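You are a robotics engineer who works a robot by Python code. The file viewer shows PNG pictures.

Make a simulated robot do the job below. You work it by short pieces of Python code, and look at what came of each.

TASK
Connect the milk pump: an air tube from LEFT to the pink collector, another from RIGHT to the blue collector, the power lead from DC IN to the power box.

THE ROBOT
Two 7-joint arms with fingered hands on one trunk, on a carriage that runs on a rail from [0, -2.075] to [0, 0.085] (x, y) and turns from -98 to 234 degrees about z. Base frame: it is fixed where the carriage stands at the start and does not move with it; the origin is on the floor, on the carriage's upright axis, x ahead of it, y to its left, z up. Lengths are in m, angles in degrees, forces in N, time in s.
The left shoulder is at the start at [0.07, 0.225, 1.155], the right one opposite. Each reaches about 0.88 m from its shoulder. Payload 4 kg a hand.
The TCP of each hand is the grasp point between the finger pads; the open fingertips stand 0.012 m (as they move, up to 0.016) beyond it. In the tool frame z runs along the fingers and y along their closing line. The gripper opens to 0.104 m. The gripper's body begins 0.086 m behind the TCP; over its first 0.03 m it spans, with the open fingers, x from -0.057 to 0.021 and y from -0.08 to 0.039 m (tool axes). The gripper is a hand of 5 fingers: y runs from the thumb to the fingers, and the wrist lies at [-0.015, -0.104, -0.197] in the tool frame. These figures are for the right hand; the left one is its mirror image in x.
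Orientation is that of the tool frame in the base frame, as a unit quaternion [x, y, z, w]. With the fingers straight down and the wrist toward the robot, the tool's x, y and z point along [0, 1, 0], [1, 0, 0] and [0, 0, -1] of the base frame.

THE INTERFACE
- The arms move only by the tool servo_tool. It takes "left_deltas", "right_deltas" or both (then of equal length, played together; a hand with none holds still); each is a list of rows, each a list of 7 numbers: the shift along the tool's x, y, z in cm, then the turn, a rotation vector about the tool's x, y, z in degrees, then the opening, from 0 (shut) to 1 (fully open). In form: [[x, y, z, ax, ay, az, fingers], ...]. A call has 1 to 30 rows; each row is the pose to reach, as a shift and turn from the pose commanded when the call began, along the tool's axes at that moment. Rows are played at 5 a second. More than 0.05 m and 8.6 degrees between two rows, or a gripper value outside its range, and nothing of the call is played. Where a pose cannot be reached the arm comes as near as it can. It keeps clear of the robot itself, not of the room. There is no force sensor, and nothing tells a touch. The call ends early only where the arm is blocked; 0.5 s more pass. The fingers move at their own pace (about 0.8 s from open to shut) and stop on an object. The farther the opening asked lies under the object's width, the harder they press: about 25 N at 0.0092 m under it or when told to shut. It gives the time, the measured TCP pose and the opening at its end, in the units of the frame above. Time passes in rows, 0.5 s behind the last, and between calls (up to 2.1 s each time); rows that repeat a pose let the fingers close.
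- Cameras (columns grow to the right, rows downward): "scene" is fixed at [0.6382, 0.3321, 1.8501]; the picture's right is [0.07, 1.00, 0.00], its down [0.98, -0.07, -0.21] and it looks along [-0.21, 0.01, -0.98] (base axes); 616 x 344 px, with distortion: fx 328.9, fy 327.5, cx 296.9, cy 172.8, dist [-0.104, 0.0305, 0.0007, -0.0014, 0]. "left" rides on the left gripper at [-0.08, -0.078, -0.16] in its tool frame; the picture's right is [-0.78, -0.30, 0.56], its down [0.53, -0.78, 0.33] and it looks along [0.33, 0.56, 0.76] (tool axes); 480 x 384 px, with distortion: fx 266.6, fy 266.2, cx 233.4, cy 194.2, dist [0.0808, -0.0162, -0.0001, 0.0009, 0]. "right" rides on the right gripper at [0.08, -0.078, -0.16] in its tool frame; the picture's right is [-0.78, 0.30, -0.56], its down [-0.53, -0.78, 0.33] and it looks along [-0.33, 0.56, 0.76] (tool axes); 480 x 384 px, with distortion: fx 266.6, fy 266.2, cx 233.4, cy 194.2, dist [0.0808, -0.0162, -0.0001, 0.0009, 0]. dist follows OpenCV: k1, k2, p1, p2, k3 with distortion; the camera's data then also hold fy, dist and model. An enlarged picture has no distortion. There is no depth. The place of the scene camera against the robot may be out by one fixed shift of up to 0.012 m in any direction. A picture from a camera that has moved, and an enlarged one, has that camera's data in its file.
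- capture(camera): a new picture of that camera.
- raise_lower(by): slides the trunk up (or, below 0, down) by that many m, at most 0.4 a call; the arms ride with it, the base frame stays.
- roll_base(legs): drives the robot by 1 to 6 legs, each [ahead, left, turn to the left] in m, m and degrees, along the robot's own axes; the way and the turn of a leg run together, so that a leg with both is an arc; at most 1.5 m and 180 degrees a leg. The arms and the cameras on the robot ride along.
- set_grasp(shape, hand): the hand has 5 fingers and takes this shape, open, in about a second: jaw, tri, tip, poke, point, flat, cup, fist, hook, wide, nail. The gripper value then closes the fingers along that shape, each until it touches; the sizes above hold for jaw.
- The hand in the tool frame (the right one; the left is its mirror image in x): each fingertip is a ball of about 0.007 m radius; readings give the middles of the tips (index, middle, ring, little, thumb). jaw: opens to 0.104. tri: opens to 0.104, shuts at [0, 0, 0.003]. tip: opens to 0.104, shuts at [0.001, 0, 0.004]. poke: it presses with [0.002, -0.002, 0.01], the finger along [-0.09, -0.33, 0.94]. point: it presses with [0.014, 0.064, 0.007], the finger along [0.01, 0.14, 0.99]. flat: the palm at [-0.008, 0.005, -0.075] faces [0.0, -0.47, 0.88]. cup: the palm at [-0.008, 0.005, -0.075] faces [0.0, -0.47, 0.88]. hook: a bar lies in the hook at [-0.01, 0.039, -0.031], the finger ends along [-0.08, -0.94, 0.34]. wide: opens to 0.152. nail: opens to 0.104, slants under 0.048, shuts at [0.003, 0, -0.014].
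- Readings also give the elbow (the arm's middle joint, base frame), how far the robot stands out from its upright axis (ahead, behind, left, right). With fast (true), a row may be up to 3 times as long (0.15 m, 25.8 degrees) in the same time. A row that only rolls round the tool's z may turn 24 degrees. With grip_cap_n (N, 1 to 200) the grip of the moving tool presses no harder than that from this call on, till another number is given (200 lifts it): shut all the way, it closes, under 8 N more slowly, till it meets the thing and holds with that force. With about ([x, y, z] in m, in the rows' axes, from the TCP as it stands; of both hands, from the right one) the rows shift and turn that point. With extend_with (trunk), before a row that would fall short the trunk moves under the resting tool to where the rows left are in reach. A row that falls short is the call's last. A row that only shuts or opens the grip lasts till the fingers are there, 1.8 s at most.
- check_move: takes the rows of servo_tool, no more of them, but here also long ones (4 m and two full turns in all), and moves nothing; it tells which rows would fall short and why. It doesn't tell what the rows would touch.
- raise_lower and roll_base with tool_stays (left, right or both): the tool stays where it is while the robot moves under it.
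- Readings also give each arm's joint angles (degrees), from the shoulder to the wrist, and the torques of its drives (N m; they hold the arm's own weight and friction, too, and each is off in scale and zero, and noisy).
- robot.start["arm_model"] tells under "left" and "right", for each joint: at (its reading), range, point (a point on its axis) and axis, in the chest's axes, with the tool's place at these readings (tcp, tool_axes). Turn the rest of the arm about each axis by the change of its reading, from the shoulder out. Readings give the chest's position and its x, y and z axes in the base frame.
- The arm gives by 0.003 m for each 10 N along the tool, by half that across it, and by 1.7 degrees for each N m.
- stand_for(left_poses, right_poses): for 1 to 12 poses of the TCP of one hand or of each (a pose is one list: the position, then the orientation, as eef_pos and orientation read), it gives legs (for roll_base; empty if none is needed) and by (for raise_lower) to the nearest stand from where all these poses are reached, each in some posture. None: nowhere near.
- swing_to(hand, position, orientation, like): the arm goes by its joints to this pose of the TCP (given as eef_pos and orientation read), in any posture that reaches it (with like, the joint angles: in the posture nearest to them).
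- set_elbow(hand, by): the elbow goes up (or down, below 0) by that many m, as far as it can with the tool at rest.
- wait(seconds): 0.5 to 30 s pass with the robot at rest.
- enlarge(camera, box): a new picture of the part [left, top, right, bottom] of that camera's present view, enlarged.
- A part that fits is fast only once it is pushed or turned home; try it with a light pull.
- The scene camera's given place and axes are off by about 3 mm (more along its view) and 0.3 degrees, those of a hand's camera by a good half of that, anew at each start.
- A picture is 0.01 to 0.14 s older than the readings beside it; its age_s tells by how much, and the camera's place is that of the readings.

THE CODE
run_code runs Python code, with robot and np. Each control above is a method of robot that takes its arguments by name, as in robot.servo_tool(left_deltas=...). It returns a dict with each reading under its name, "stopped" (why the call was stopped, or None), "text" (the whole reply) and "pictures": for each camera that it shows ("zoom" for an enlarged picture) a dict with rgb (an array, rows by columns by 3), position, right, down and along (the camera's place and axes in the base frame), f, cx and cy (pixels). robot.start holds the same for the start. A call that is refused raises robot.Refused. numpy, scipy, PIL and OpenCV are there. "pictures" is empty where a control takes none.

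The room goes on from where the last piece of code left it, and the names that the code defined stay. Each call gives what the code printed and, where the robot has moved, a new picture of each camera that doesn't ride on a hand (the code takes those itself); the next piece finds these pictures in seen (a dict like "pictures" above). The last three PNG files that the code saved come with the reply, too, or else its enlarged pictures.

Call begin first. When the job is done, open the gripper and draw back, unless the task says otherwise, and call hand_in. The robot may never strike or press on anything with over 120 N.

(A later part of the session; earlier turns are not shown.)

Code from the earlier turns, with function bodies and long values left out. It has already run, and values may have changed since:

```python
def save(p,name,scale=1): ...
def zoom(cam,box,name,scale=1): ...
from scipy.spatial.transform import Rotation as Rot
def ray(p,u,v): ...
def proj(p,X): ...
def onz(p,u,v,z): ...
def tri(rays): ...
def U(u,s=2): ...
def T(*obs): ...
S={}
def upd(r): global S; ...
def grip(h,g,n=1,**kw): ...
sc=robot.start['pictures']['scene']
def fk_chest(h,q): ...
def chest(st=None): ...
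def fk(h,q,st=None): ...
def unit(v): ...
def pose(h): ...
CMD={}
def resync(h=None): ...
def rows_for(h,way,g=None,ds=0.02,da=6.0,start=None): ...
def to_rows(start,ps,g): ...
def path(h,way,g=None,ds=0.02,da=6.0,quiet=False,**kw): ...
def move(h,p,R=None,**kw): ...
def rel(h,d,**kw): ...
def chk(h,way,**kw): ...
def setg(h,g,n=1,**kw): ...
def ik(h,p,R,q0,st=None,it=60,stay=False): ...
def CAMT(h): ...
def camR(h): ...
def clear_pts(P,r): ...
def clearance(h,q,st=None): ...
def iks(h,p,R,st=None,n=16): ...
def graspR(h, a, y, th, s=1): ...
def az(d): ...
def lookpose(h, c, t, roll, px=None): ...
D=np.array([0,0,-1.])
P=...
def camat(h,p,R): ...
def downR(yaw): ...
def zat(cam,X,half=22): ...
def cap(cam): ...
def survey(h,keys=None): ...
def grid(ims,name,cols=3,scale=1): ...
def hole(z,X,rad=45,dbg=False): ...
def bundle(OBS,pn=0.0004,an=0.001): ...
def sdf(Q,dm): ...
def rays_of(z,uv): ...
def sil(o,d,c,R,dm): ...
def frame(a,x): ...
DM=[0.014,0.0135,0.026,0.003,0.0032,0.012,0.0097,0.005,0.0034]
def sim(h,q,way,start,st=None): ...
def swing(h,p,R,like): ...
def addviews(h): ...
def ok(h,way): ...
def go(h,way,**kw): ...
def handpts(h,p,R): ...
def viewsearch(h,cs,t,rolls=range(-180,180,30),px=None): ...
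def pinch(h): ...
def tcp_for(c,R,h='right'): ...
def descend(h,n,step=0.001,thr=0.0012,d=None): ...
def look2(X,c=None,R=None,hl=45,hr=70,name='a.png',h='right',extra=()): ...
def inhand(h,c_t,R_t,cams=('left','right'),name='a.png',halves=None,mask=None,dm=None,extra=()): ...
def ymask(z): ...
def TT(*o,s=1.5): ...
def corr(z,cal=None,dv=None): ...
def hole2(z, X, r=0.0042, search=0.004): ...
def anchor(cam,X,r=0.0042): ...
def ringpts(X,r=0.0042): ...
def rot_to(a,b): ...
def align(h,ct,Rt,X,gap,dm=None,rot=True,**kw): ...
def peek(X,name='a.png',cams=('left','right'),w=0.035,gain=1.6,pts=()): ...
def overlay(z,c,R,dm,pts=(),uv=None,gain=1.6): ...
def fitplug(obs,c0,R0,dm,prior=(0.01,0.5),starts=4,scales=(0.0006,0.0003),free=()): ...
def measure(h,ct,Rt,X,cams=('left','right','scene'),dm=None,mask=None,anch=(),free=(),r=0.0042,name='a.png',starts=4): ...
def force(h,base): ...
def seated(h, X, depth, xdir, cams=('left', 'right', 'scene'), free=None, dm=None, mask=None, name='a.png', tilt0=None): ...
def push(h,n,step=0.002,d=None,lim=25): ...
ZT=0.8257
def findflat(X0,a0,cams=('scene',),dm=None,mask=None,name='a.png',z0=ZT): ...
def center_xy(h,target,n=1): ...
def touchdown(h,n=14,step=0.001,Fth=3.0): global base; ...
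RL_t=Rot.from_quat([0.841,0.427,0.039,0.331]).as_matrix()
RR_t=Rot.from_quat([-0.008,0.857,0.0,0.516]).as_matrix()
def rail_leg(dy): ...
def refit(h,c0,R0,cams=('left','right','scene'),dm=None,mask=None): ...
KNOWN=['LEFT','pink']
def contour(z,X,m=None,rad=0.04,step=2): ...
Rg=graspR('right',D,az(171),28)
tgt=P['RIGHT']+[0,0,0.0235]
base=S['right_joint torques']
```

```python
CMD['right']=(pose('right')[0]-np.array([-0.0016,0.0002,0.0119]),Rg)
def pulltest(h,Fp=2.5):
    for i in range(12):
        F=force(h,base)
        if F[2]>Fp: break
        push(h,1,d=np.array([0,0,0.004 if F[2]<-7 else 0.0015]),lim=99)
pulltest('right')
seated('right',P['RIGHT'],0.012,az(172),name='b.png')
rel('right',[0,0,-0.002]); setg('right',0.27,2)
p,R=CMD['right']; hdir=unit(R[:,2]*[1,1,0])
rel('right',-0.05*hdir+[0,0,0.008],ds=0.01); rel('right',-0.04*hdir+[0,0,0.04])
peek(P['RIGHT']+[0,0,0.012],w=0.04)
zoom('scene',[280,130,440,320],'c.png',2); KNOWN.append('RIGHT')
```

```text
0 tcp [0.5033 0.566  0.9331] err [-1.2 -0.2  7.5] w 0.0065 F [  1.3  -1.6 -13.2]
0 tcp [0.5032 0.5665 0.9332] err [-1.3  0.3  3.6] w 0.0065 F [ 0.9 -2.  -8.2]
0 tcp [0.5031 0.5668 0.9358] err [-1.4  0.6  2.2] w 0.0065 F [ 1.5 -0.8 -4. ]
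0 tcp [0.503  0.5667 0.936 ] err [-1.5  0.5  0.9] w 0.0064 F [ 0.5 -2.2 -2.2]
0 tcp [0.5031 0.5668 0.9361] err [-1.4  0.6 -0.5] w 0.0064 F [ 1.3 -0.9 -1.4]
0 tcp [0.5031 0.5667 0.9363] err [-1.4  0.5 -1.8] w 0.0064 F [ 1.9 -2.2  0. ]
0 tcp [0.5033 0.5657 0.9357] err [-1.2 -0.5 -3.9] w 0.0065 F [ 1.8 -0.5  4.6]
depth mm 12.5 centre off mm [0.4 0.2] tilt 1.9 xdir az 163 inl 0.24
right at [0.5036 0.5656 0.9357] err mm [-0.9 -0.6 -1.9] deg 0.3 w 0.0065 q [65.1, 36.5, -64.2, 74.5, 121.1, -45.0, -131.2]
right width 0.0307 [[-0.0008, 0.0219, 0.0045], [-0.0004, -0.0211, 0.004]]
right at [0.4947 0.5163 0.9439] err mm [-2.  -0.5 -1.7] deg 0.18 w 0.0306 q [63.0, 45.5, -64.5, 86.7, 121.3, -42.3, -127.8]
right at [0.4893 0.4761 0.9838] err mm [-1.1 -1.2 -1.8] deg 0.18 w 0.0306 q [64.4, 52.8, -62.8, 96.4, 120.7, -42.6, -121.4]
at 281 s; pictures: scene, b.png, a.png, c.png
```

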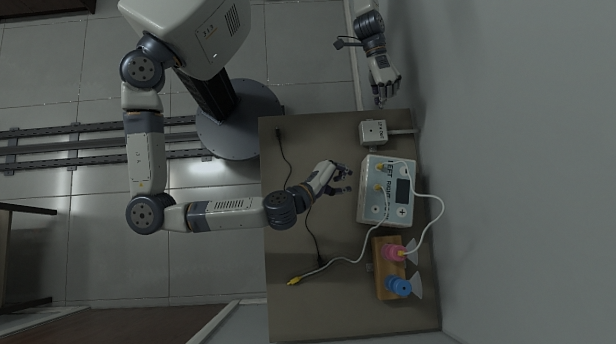

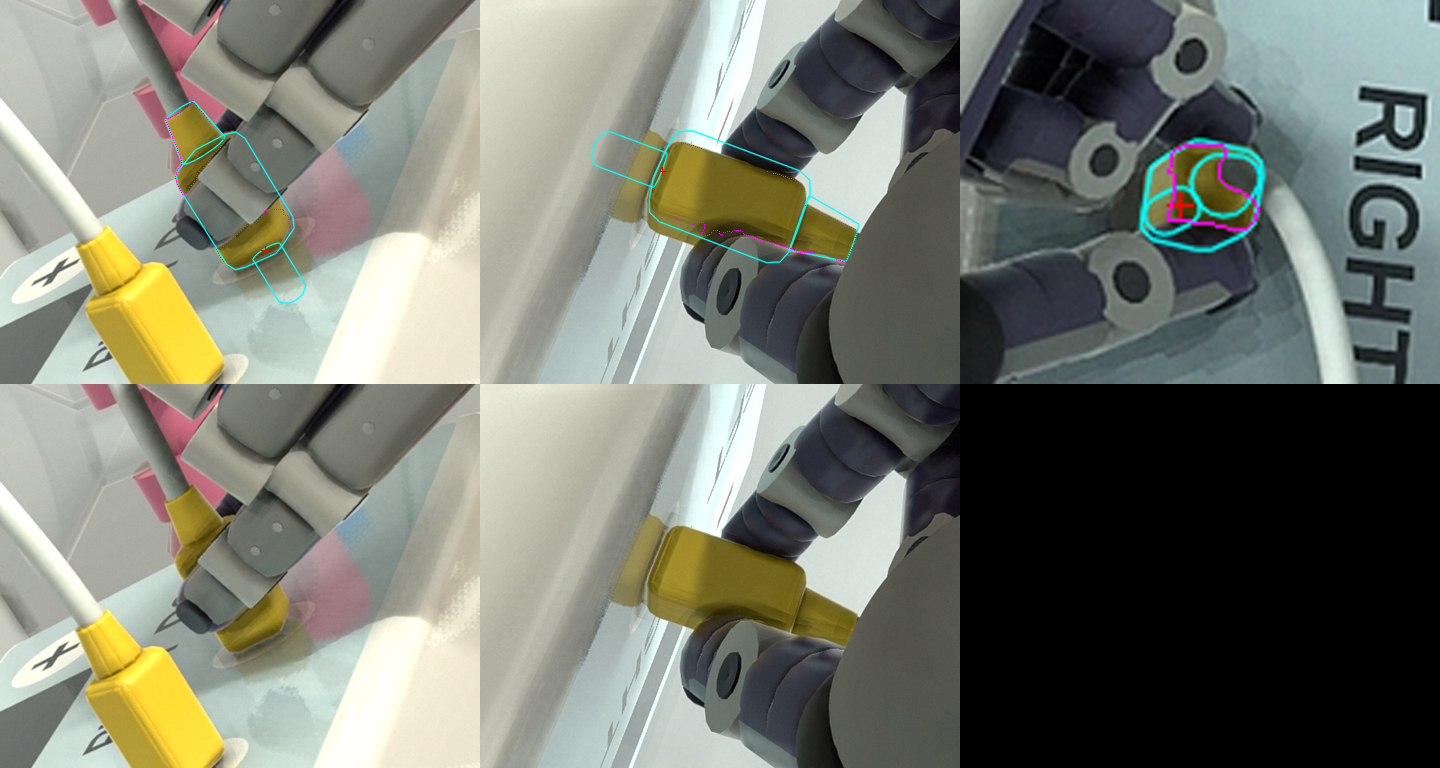

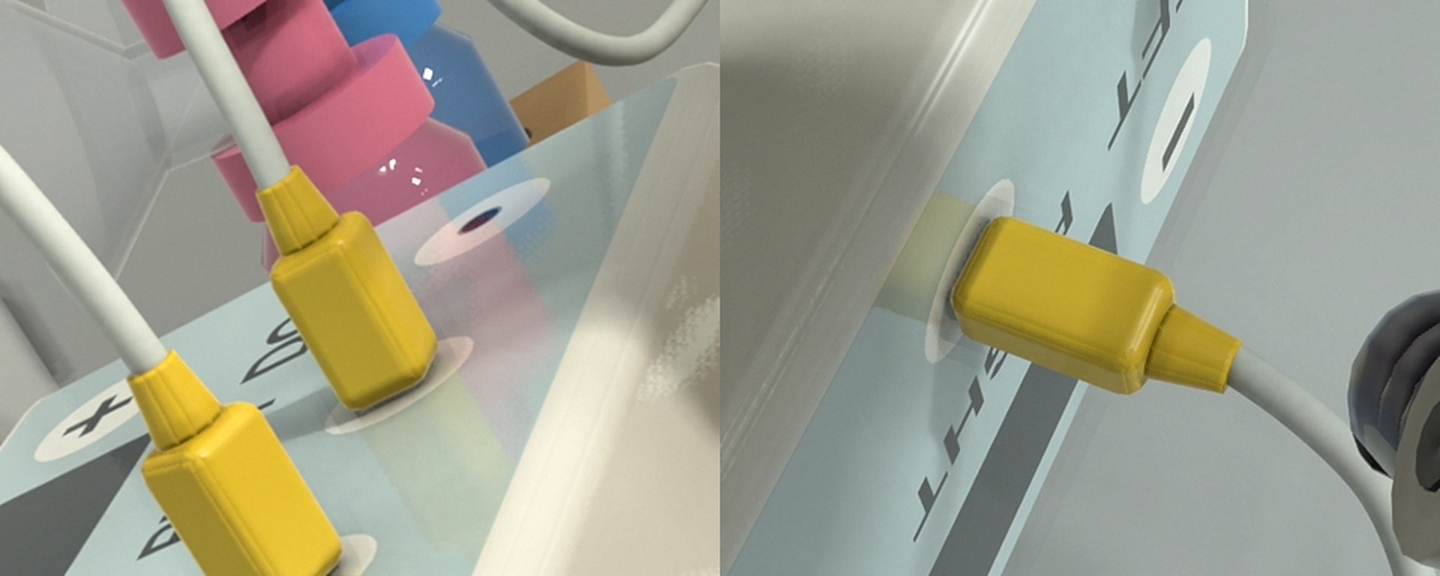

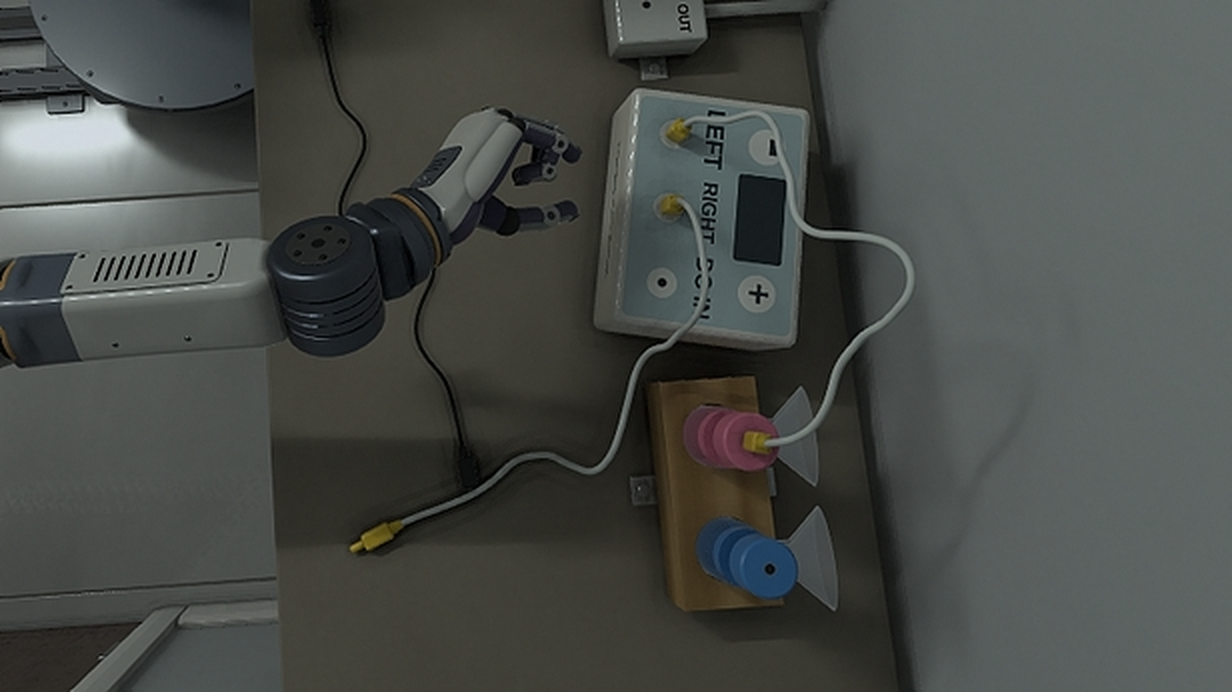

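```python
def chest_pose(pc,Rc):
    c,C=chest(); return np.array([c[0],c[1],0])+C@pc,C@Rc
Cz=Rot.from_euler('z',-5.3,degrees=True).as_matrix()
TL=(Cz.T@(np.array([0.5155,0.2485,1.15])-[0,0.07,0]),Cz.T@RL_t); TR=(Cz.T@(np.array([0.52,-0.043,1.14])-[0,0.07,0]),Cz.T@RR_t)
setg('right',0.1)
a=go('right',[((0.46,0.44,1.05),None),chest_pose(*TR)])
b=go('left',[((0.22,0.59,1.03),None),chest_pose(*TL)])
print(S['left_elbow'],S['right_elbow'])
if a and b:
    upd(robot.roll_base(legs=[rail_leg(-0.05),[0,0,-59]])); print(S['robot x, y, heading'],S['left_elbow'],S['left_eef_pos'])
    upd(robot.roll_base(legs=[rail_leg(0.07-S['robot x, y, heading'][1])])); resync(); print(S['robot x, y, heading'],S['left_elbow'],S['left_eef_pos'],S['right_eef_pos'],S['chest position'])
SH={}
X0=onz(corr(sc),293,281,ZT); cF,RF=findflat(X0,-64,z0=0.827)
```

```text
right width 0.013 [[0.0024, 0.0037, 0.0013], [0.0013, -0.0073, 0.0009]]
plan [15.553  0.152  0.164 35.311] [ 93.  52. -71. 128.  64. -49. -30.]
right at [0.3797 0.4403 1.1399] err mm [-0.5 -0.4 -0.1] deg 0.26 w 0.0092 q [91.7, 52.1, -69.8, 128.5, 64.3, -49.5, -30.3]
plan [16.129  0.114  0.17  20.891] [ 83.  86. -63. 127.  95. -32.  20.]
left at [0.1341 0.5985 1.1494] err mm [-0.2  0.9 -0.5] deg 0.32 w 0.0103 q [79.9, 85.8, -59.4, 126.5, 95.6, -32.3, 19.3]
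[-0.3688, 0.5042, 1.1424] [0.5578, -0.0045, 1.1546]
[-0.003, 0.0165, -7.0] [0.1804, 0.564, 1.1421] [0.5219, 0.1818, 1.1508]
[-0.0017, 0.0705, -7.2] [0.1793, 0.6169, 1.1404] [0.5223, 0.2342, 1.1511] [0.5173, -0.0595, 1.1392] [0.0001, 0.0704, 1.1392]
flat plug [0.7547 0.3144 0.827 ] az -67.8
at 294 s; pictures: scene, a.png
```

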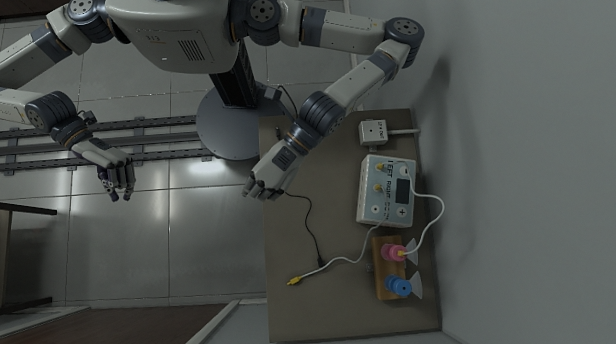

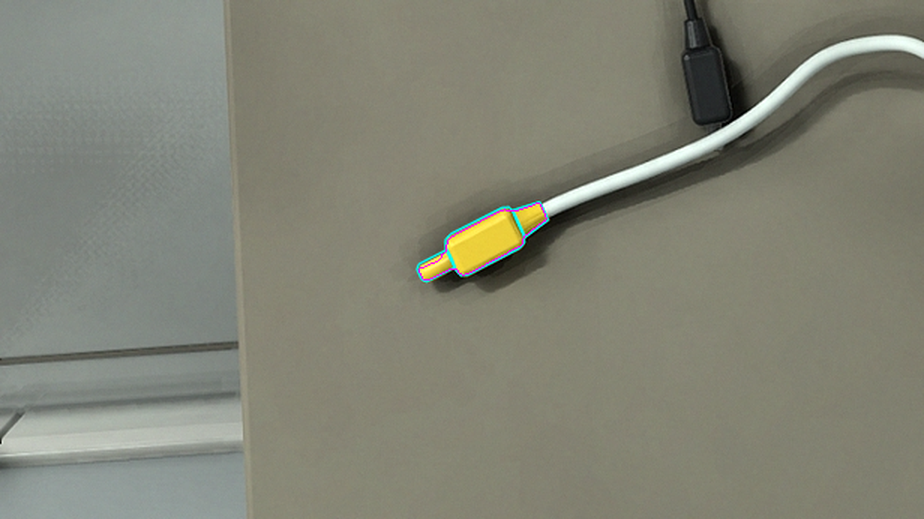

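```python
aF=RF[:,2]; azF=np.degrees(np.arctan2(aF[1],aF[0])); Rp=graspR('left',aF,az(azF+90),30)
VR=lookpose('right',np.array([0.68,-0.02,1.08]),np.array([0.77,0.45,0.90]),40,(150,150)); print(VR[0]); go('right',[VR])
setg('left',0.27)
go('left',[((0.70,0.33,1.05),Rp),(tcp_for(cF+[0,0,0.05],Rp,'left'),Rp)]); print(S['left_elbow'])
obs=[]
for cam in('left','right','scene'):
    dist=np.linalg.norm(cF-(sc['position'] if cam=='scene' else camat(cam,*pose(cam))['position']))
    z=zat(cam,cF,max(29,266*0.04/dist)); obs.append((z,contour(z,cF)))
c,R,_=fitplug(obs,cF,RF,DM,free=('left','right'),starts=6)
grid([overlay(z,c,R,DM,pinch('left'),uv,gain=2)[:,:480] for z,uv in obs]+[cap('left'),cap('right')],'a.png')
```

```text
[0.7053 0.1136 0.9401]
plan None [ 78. -12. -54.   3. 124. -67. -22.]
NOT MOVED
left width 0.0271 [[0.0005, 0.0208, 0.0041], [0.0012, -0.022, 0.0035]]
plan [19.191  0.066  0.187 34.387] [ 68.  54. -72.  79.  58. -44.  71.]
left at [0.7529 0.3183 0.8779] err mm [-1.4  1.8 -1.3] deg 0.26 w 0.0271 q [67.1, 54.0, -71.5, 78.8, 57.7, -43.9, 71.4]
[0.3286, 0.5255, 1.0619]
free shift left [-0.8  0.7 -0.1]
free shift right [-0.8  0.6 -0. ]
fit: inliers 0.6 c [0.7554 0.3137 0.8283] axis [ 0.3947 -0.9188  0.0021] xdir [0.9169 0.394  0.0632]
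at 299 s; pictures: scene, a.png
```

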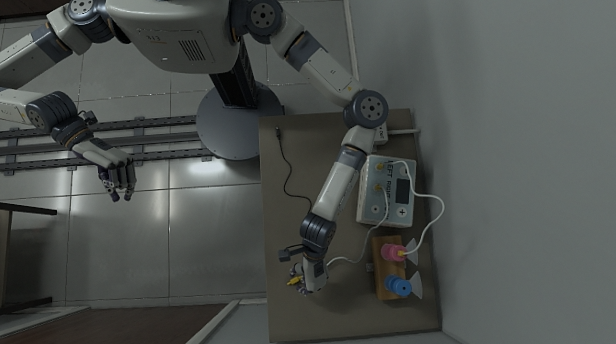

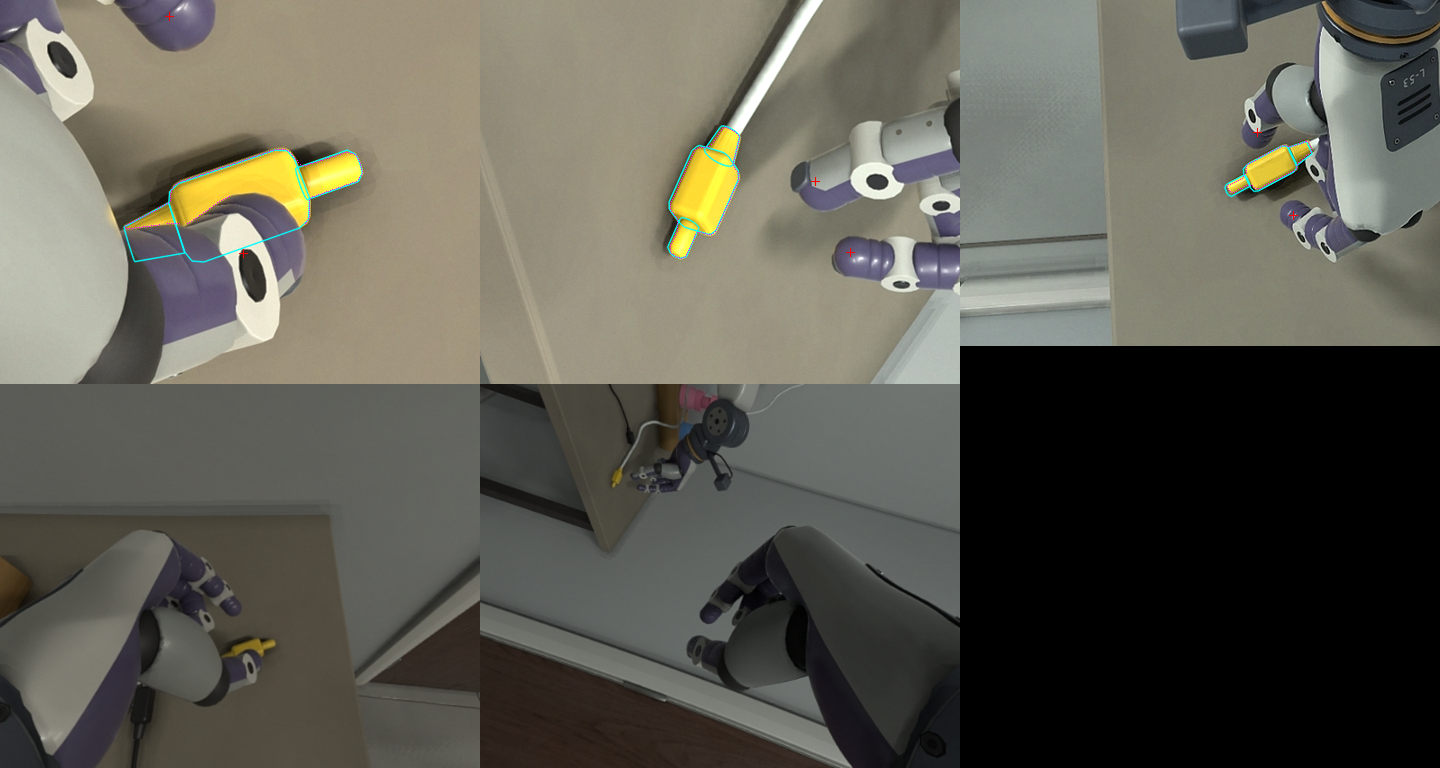

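```python
cF,RF=c,R; aF=unit(RF[:,2]*[1,1,0]); azF=np.degrees(np.arctan2(aF[1],aF[0])); Rp=graspR('left',aF,az(azF+90),30)
for cam,ro in [((0.67,0.0,1.08),75),((0.66,0.02,1.08),60),((0.64,0.03,1.08),50)]:
    VR=lookpose('right',np.array(cam),np.array([0.77,0.55,0.95]),ro,(150,150)); print(VR[0])
    if go('right',[VR]): break
upd(robot.set_elbow(hand='left',by=0.12)); print(S['left_elbow'],S['left_joint angles'])
tgt=cF-0.002*aF
move('left',tcp_for(tgt+[0,0,0.009],Rp,'left'),Rp,ds=0.008); center_xy('left',tgt,2)
t=touchdown('left'); print(np.mean(pinch('left'),axis=0)-tgt)
peek(cF,cams=('left','right','scene'),name='b.png')
if t:
    rel('left',[0,0,0.0005]); setg('left',0.0,4); print(force('left',base))
    p,R=pose('left')
    ct,Rt,obs=measure('left',R.T@(cF-p),R.T@RF,cF,cams=('left','scene'),free=('scene',))
```

```text
[0.6509 0.1626 0.9739]
plan [17.991  0.234  0.167 47.997] [ 64.   5. -60.  52. 121. -48.  34.]
right at [0.6492 0.1655 0.972 ] err mm [-1.7  2.9 -1.9] deg 0.29 w 0.0092 q [63.1, 4.9, -58.9, 52.0, 119.8, -48.3, 34.6]
[0.3545, 0.505, 1.1829] [104.5, 49.2, -131.5, 79.1, 69.7, -21.8, 91.7]
left at [0.7534 0.3173 0.8384] err mm [-0.8 -0.3 -1.1] deg 0.28 w 0.0271 q [93.2, 50.0, -121.6, 76.3, 60.3, -22.7, 95.4]
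xy off [ 1.3 -0.5 -0. ]
xy off [-0.3 -0.7 -0. ]
0 [0.7535 0.3173 0.8357] err [-1.6  0.6 -1.8] tips 0.8319 0.8321 F [-0.  0.  0.]
1 [0.7556 0.3171 0.8355] err [ 0.5  0.4 -1. ] tips 0.8317 0.8319 F [-0.3 -0.1  0.1]
2 [0.7543 0.3172 0.8351] err [-0.8  0.5 -0.4] tips 0.8313 0.8315 F [-0.4  0.   0.2]
3 [0.7539 0.3176 0.8332] err [-1.2  0.9 -1.3] tips 0.8294 0.8296 F [-0.4  0.   0.2]
4 [0.754  0.3176 0.8328] err [-1.1  0.9 -0.7] tips 0.829 0.8305 F [-2.2  0.4  0.4]
5 [0.7539 0.3166 0.8321] err [-1.2 -0.1 -0.4] tips 0.8283 0.83 F [-3.2  0.5  0.4]
6 [0.7538 0.3166 0.832 ] err [-1.3 -0.1  0.5] tips 0.8282 0.8299 F [-5.8  1.1 -0.6]
7 [0.7536 0.3166 0.8323] err [-1.5 -0.1  1.8] tips 0.8284 0.8303 F [-3.5  1.4 -2.7]
8 [0.7539 0.3165 0.8321] err [-1.2 -0.2  2.6] tips 0.8282 0.8289 F [-4.   1.2 -4.4]
[-0.0006 -0.0012  0.0003]
left at [0.7538 0.3164 0.8321] err mm [-1.3 -0.3  2.1] deg 0.47 w 0.0285 q [92.0, 49.5, -121.1, 75.3, 59.8, -22.1, 95.7]
left width 0.0075 [[-0.0009, 0.0073, 0.0042], [-0.0021, -0.0144, 0.0022]]
[ 0.8651  0.9755 -5.5682]
free shift scene [ 0.6 -0.   0.1]
fit: inliers 0.45 c [0.7523 0.3119 0.8291] axis [ 0.381  -0.9244 -0.017 ] xdir [0.9213 0.378  0.091 ]
in hand c [-1.  -3.7  4.7] axis [-0.855  -0.0165  0.5184] | tip-hole mm [  6.4 -24.9   0.4] tilt 89.0
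at 317 s; pictures: scene, b.png, a.png
```

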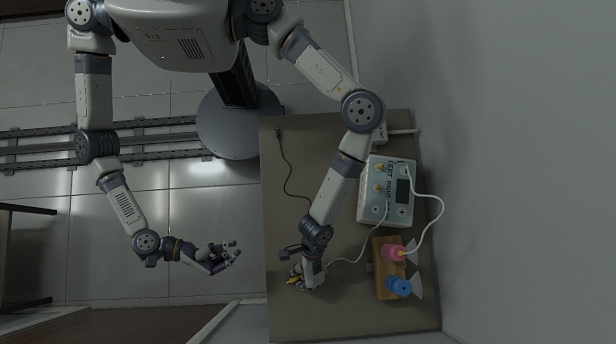

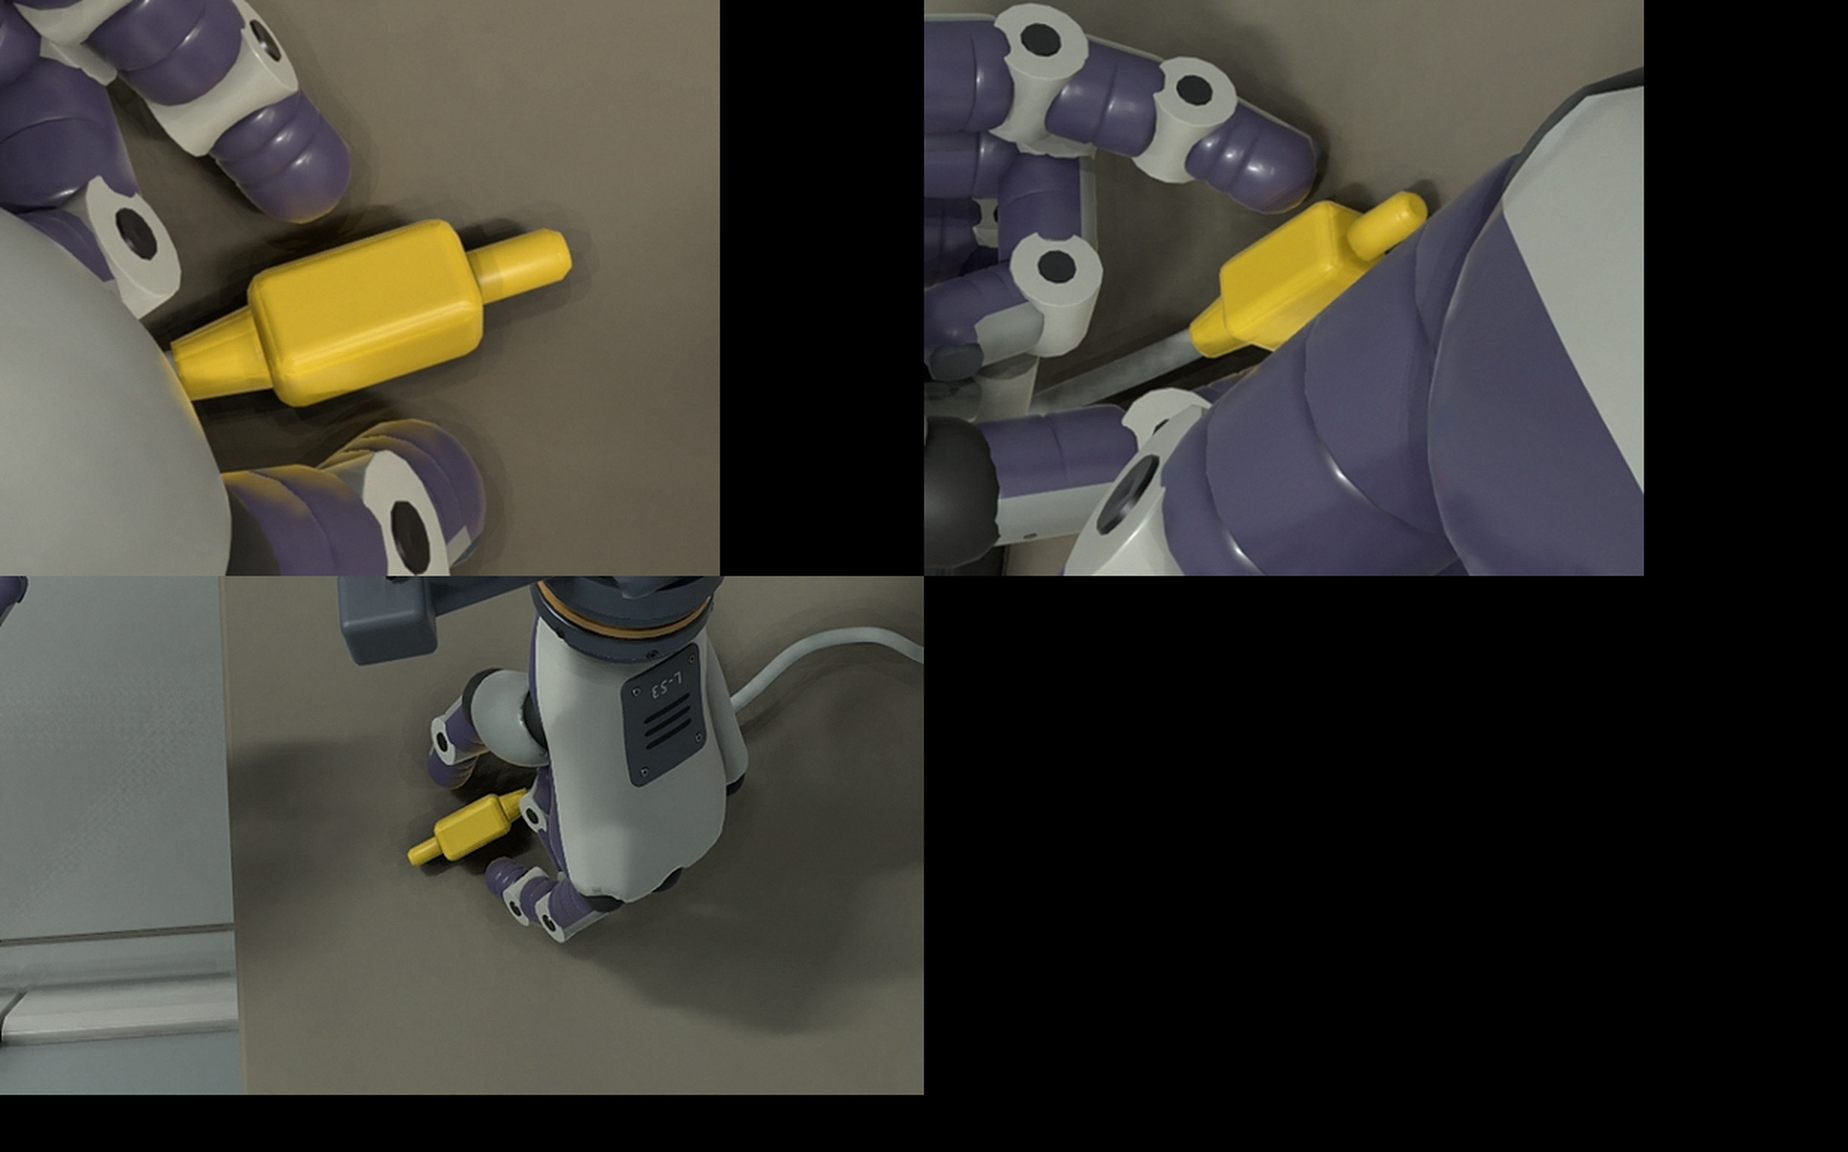

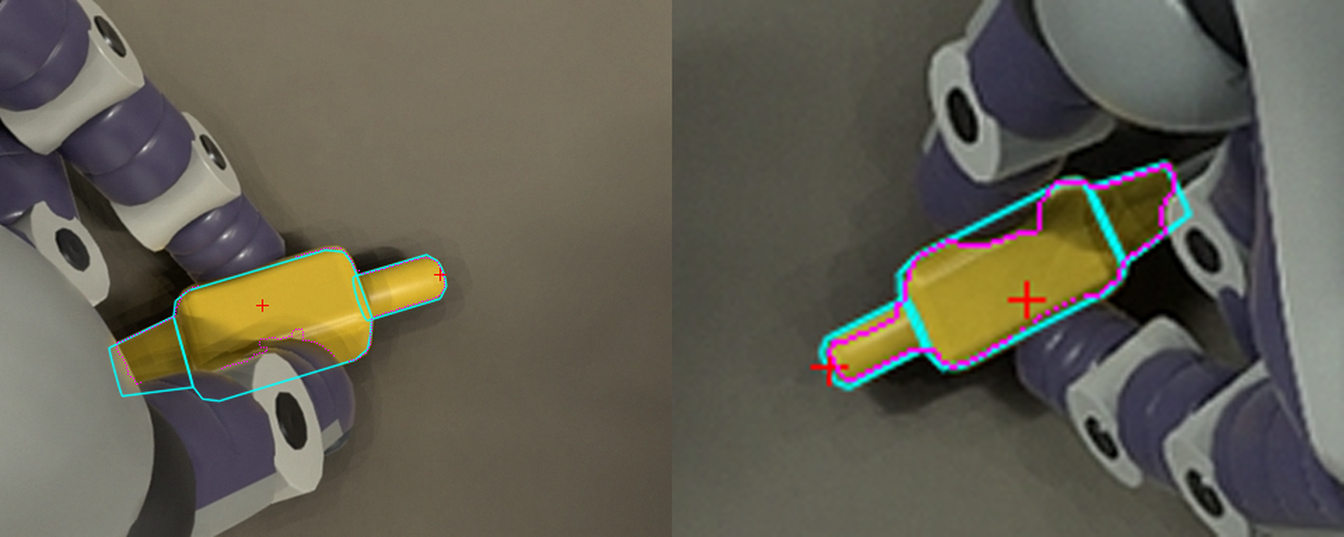

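```python
rel('left',[0,0.003,0.05],ds=0.008); print(S['left_width'])
Rm=graspR('left',0.7*az(-75)+0.7*D,az(15),30)
go('left',[((0.745,0.35,0.98),Rp),((0.75,0.42,1.08),Rm)],ds=0.015,da=5); print(S['left_elbow'])
grid([cap('left'),cap('right')],'b.png',scale=1.5)
zoom('scene',[280,130,440,320],'c.png',2);
```

```text
left at [0.7545 0.3192 0.8786] err mm [-0.6 -0.5 -1.4] deg 0.39 w 0.0059 q [99.8, 51.4, -123.5, 78.9, 67.2, -25.7, 90.0]
0.0059
plan [19.205  0.136  0.27  26.972] [ 123.   40. -128.   63.   84.  -67.   40.]
left at [0.7493 0.421  1.0797] err mm [-0.7  1.  -0.3] deg 0.3 w 0.0066 q [120.2, 41.0, -122.7, 63.7, 80.3, -70.0, 39.6]
[0.3561, 0.4673, 1.2667]
at 323 s; pictures: scene, b.png, c.png
```

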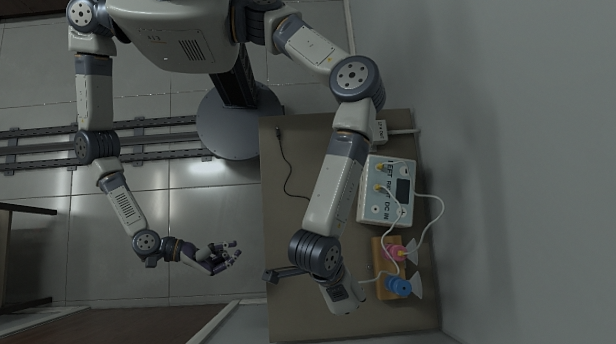

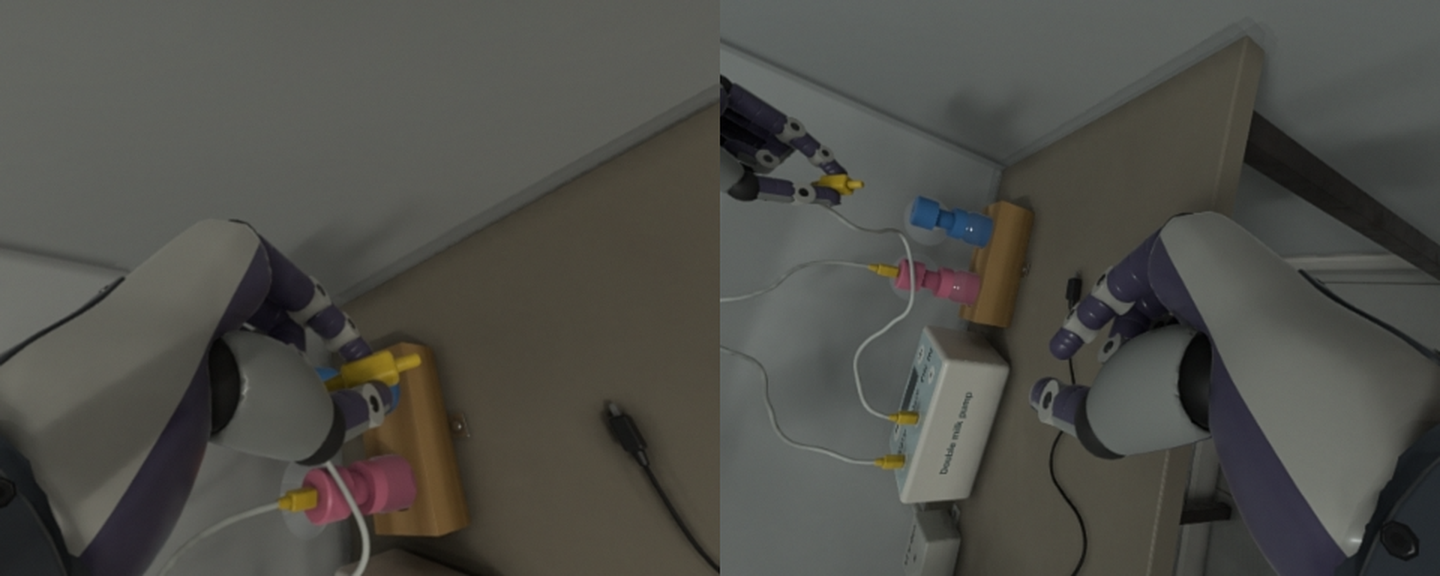

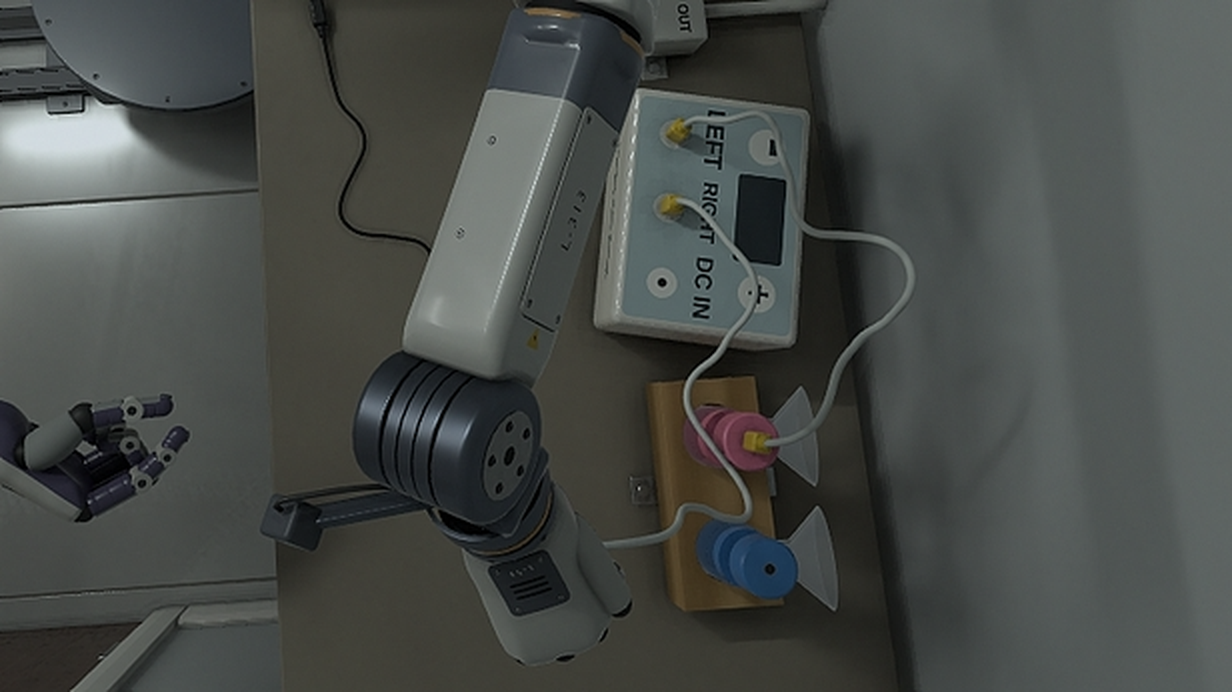

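```python
Ri=graspR('left',D,az(-20),28)
go('left',[((0.765,0.43,1.12),graspR('left',D,az(-10),28)),((0.775,0.50,1.10),Ri)],ds=0.012,da=4); print(S['left_elbow'])
grid([cap('left'),cap('right')],'b.png',scale=1.5)
zoom('scene',[280,130,440,320],'c.png',2);
```

```text
plan [ 6.895  0.185  0.254 52.018] [ 127.   46. -140.   79.   46.  -52.   19.]
left at [0.774  0.5019 1.0978] err mm [-1.   1.9 -2.2] deg 0.23 w 0.0065 q [117.8, 51.5, -122.6, 79.1, 40.6, -58.2, 11.3]
[0.3286, 0.5154, 1.2319]
at 328 s; pictures: scene, b.png, c.png
```

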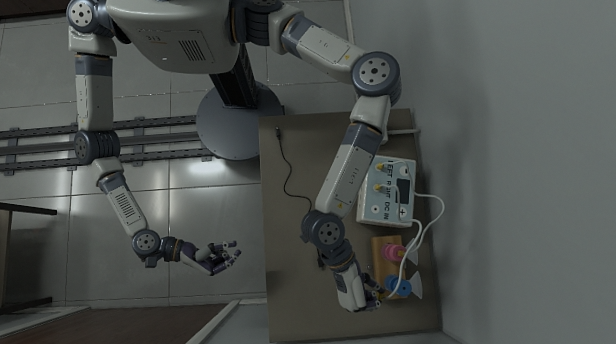

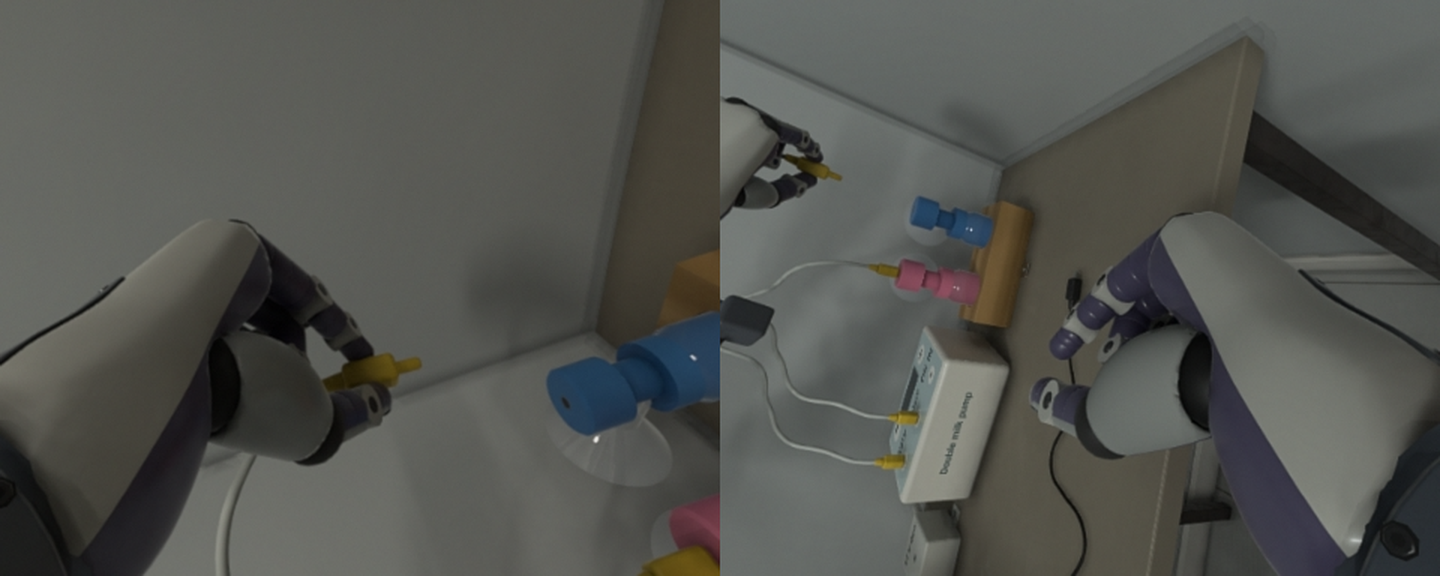

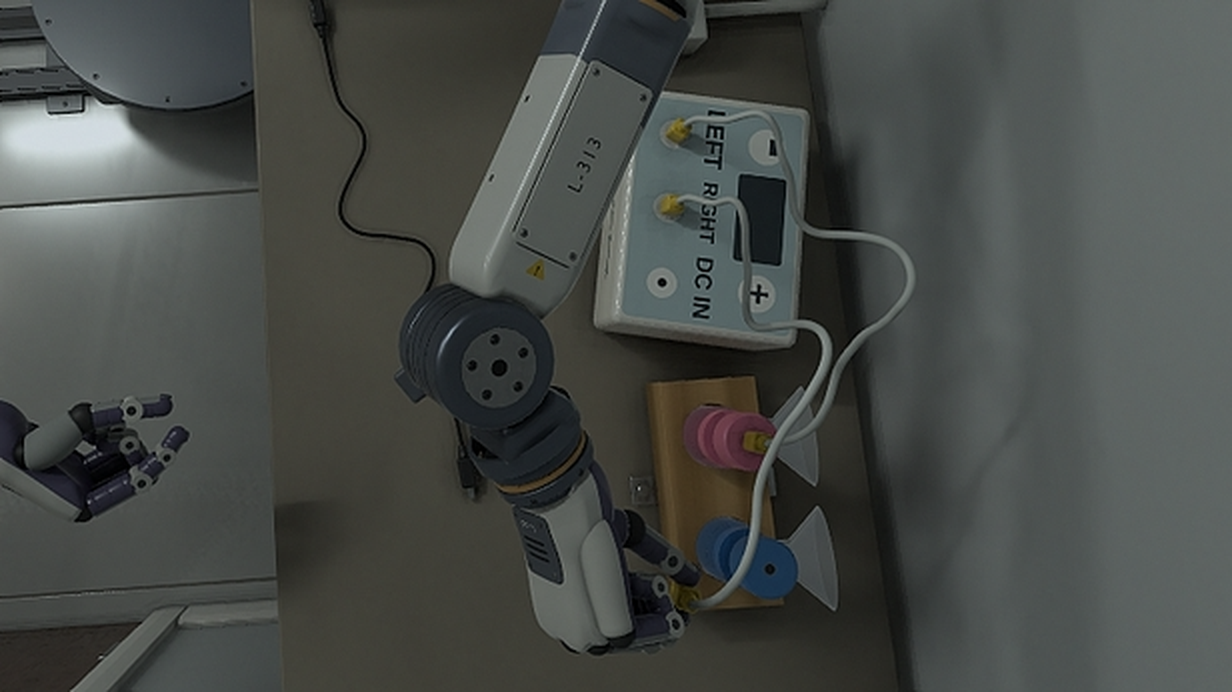

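```python
zs=anchor('scene',P['blue'])
go('left',[(P['blue']+[0,-0.015,0.075],Ri),(P['blue']+[0.001,-0.004,0.05],Ri)],ds=0.01); print(S['left_elbow'])
ct,Rt,obs=measure('left',ct,Rt,P['blue'],anch=('left','right'))
grid([cap('left'),cap('right')],'b.png',scale=1.5)
zoom('scene',[280,130,440,320],'c.png',2);
```

```text
scene anchor shift mm [-0.1  0.1 -0. ] score 0.4
plan [22.2    0.094  0.305 44.642] [ 111.   57. -125.   72.   35.  -45.   13.]
left at [0.7786 0.5928 1.0294] err mm [-0.6  1.8 -1. ] deg 0.23 w 0.006 q [108.5, 58.3, -120.8, 72.0, 34.1, -45.6, 11.4]
[0.3162, 0.5448, 1.1919]
left anchor shift mm [-0.9  0.4 -1.3] score 0.07
right anchor shift mm [ 4.1 -0.9 -0.9] score 0.02
fit: inliers 0.18 c [0.7811 0.6006 1.0222] axis [-0.0327 -0.0417 -0.9986] xdir [ 0.7648 -0.6443  0.0019]
in hand c [-2.5 -0.3 10.6] axis [-0.9064 -0.0154  0.4222] | tip-hole mm [ 2.1  4.6 16.8] tilt 3.0
at 331 s; pictures: scene, a.png, b.png, c.png
```

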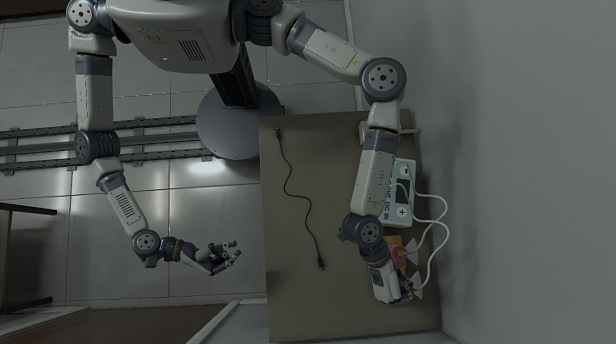

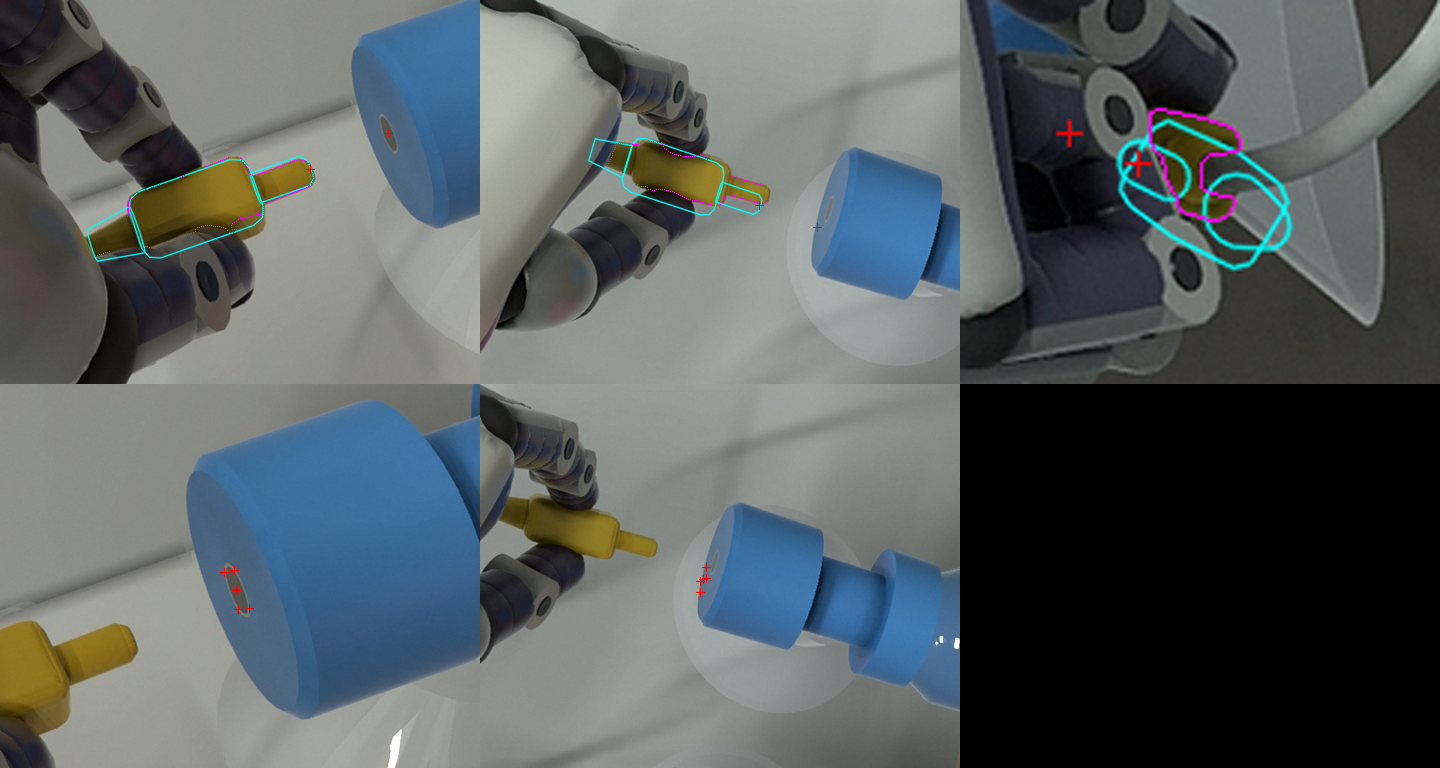

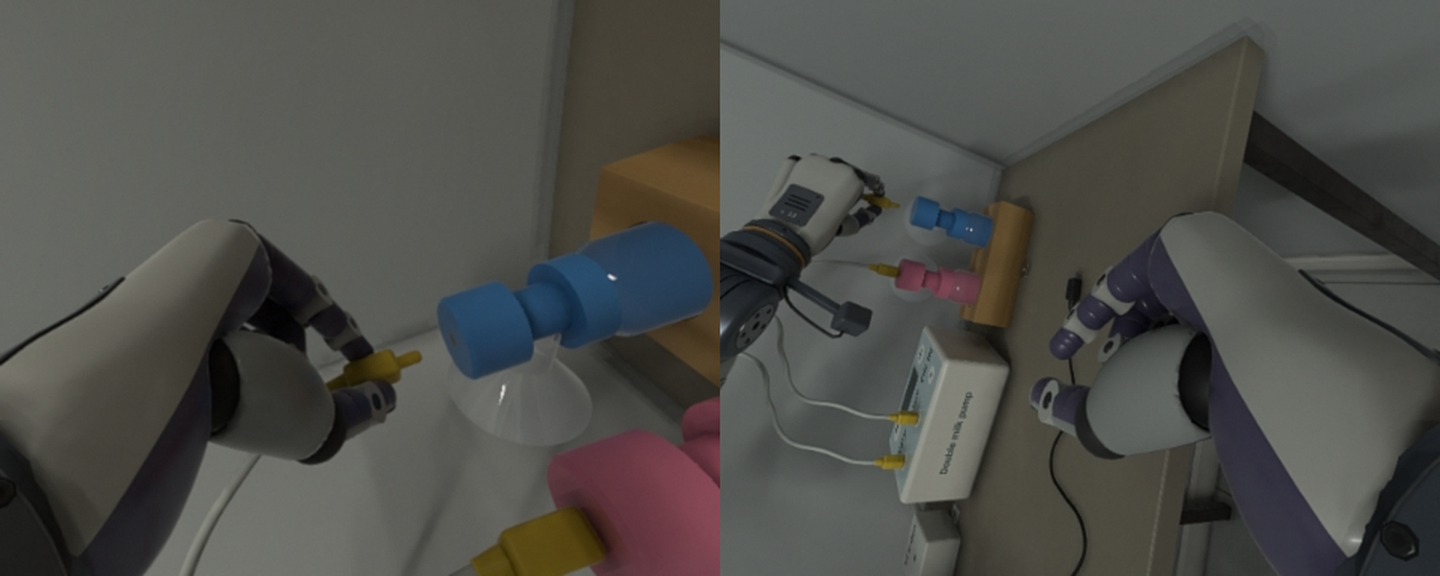

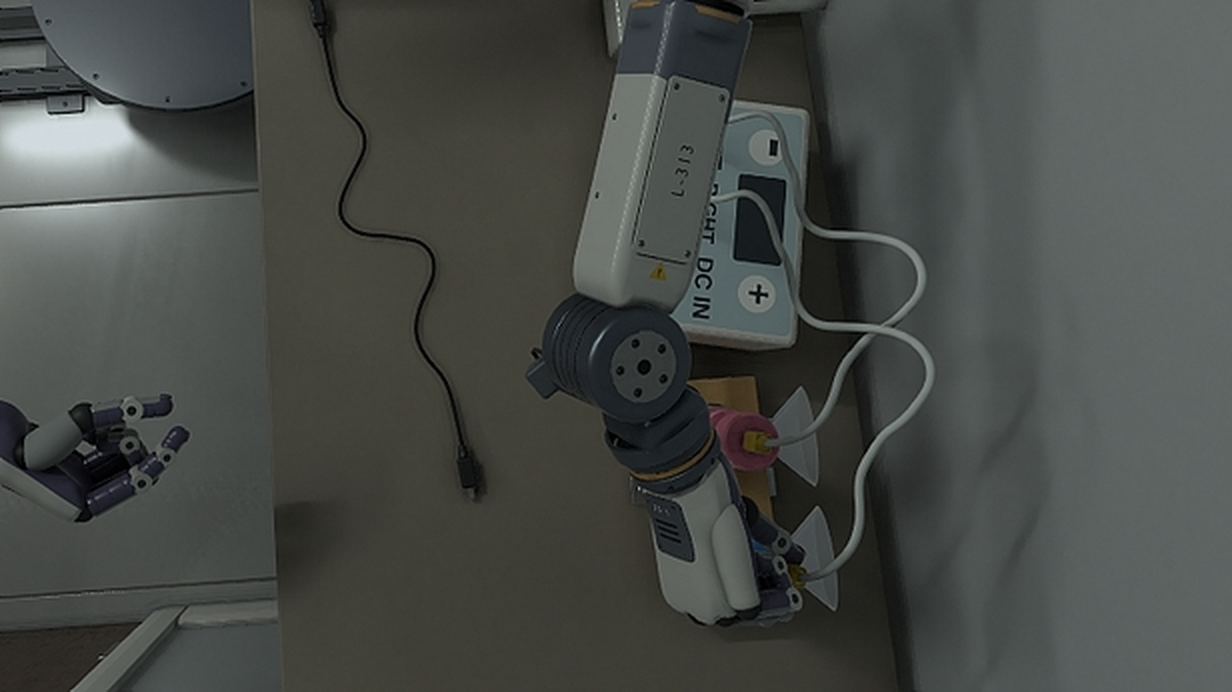

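```python
_hole2=hole2
def hole2(z,X,r=0.0042,search=0.004):
    if X[2]>0.96 and z['cam']!='scene':
        a=z['rgb'].astype(np.float32); ch=np.clip(a.max(axis=2)-a.min(axis=2)+10,0,255)
        z=dict(z); z['rgb']=np.repeat(ch[...,None],3,axis=2).astype(np.uint8)
    return _hole2(z,X,r,search)
ct=np.array([-0.001,-0.002,0.006]); Rt=Ri.T@frame(D,az(-20))
ct,Rt,obs=measure('left',ct,Rt,P['blue'],anch=('left','right'),starts=6)
```

```text
left anchor shift mm [-0.9  0.4 -1.2] score 0.49
right anchor shift mm [-2.2  0.6  0.9] score 0.23
fit: inliers 0.37 c [0.7757 0.5964 1.023 ] axis [ 0.0628  0.0203 -0.9978] xdir [ 0.9698 -0.2372  0.0562]
in hand c [-4.5 -3.9  5.2] axis [-0.8632  0.0533  0.502 ] | tip-hole mm [-0.9  2.  17.6] tilt 3.8
at 331 s; pictures: a.png
```

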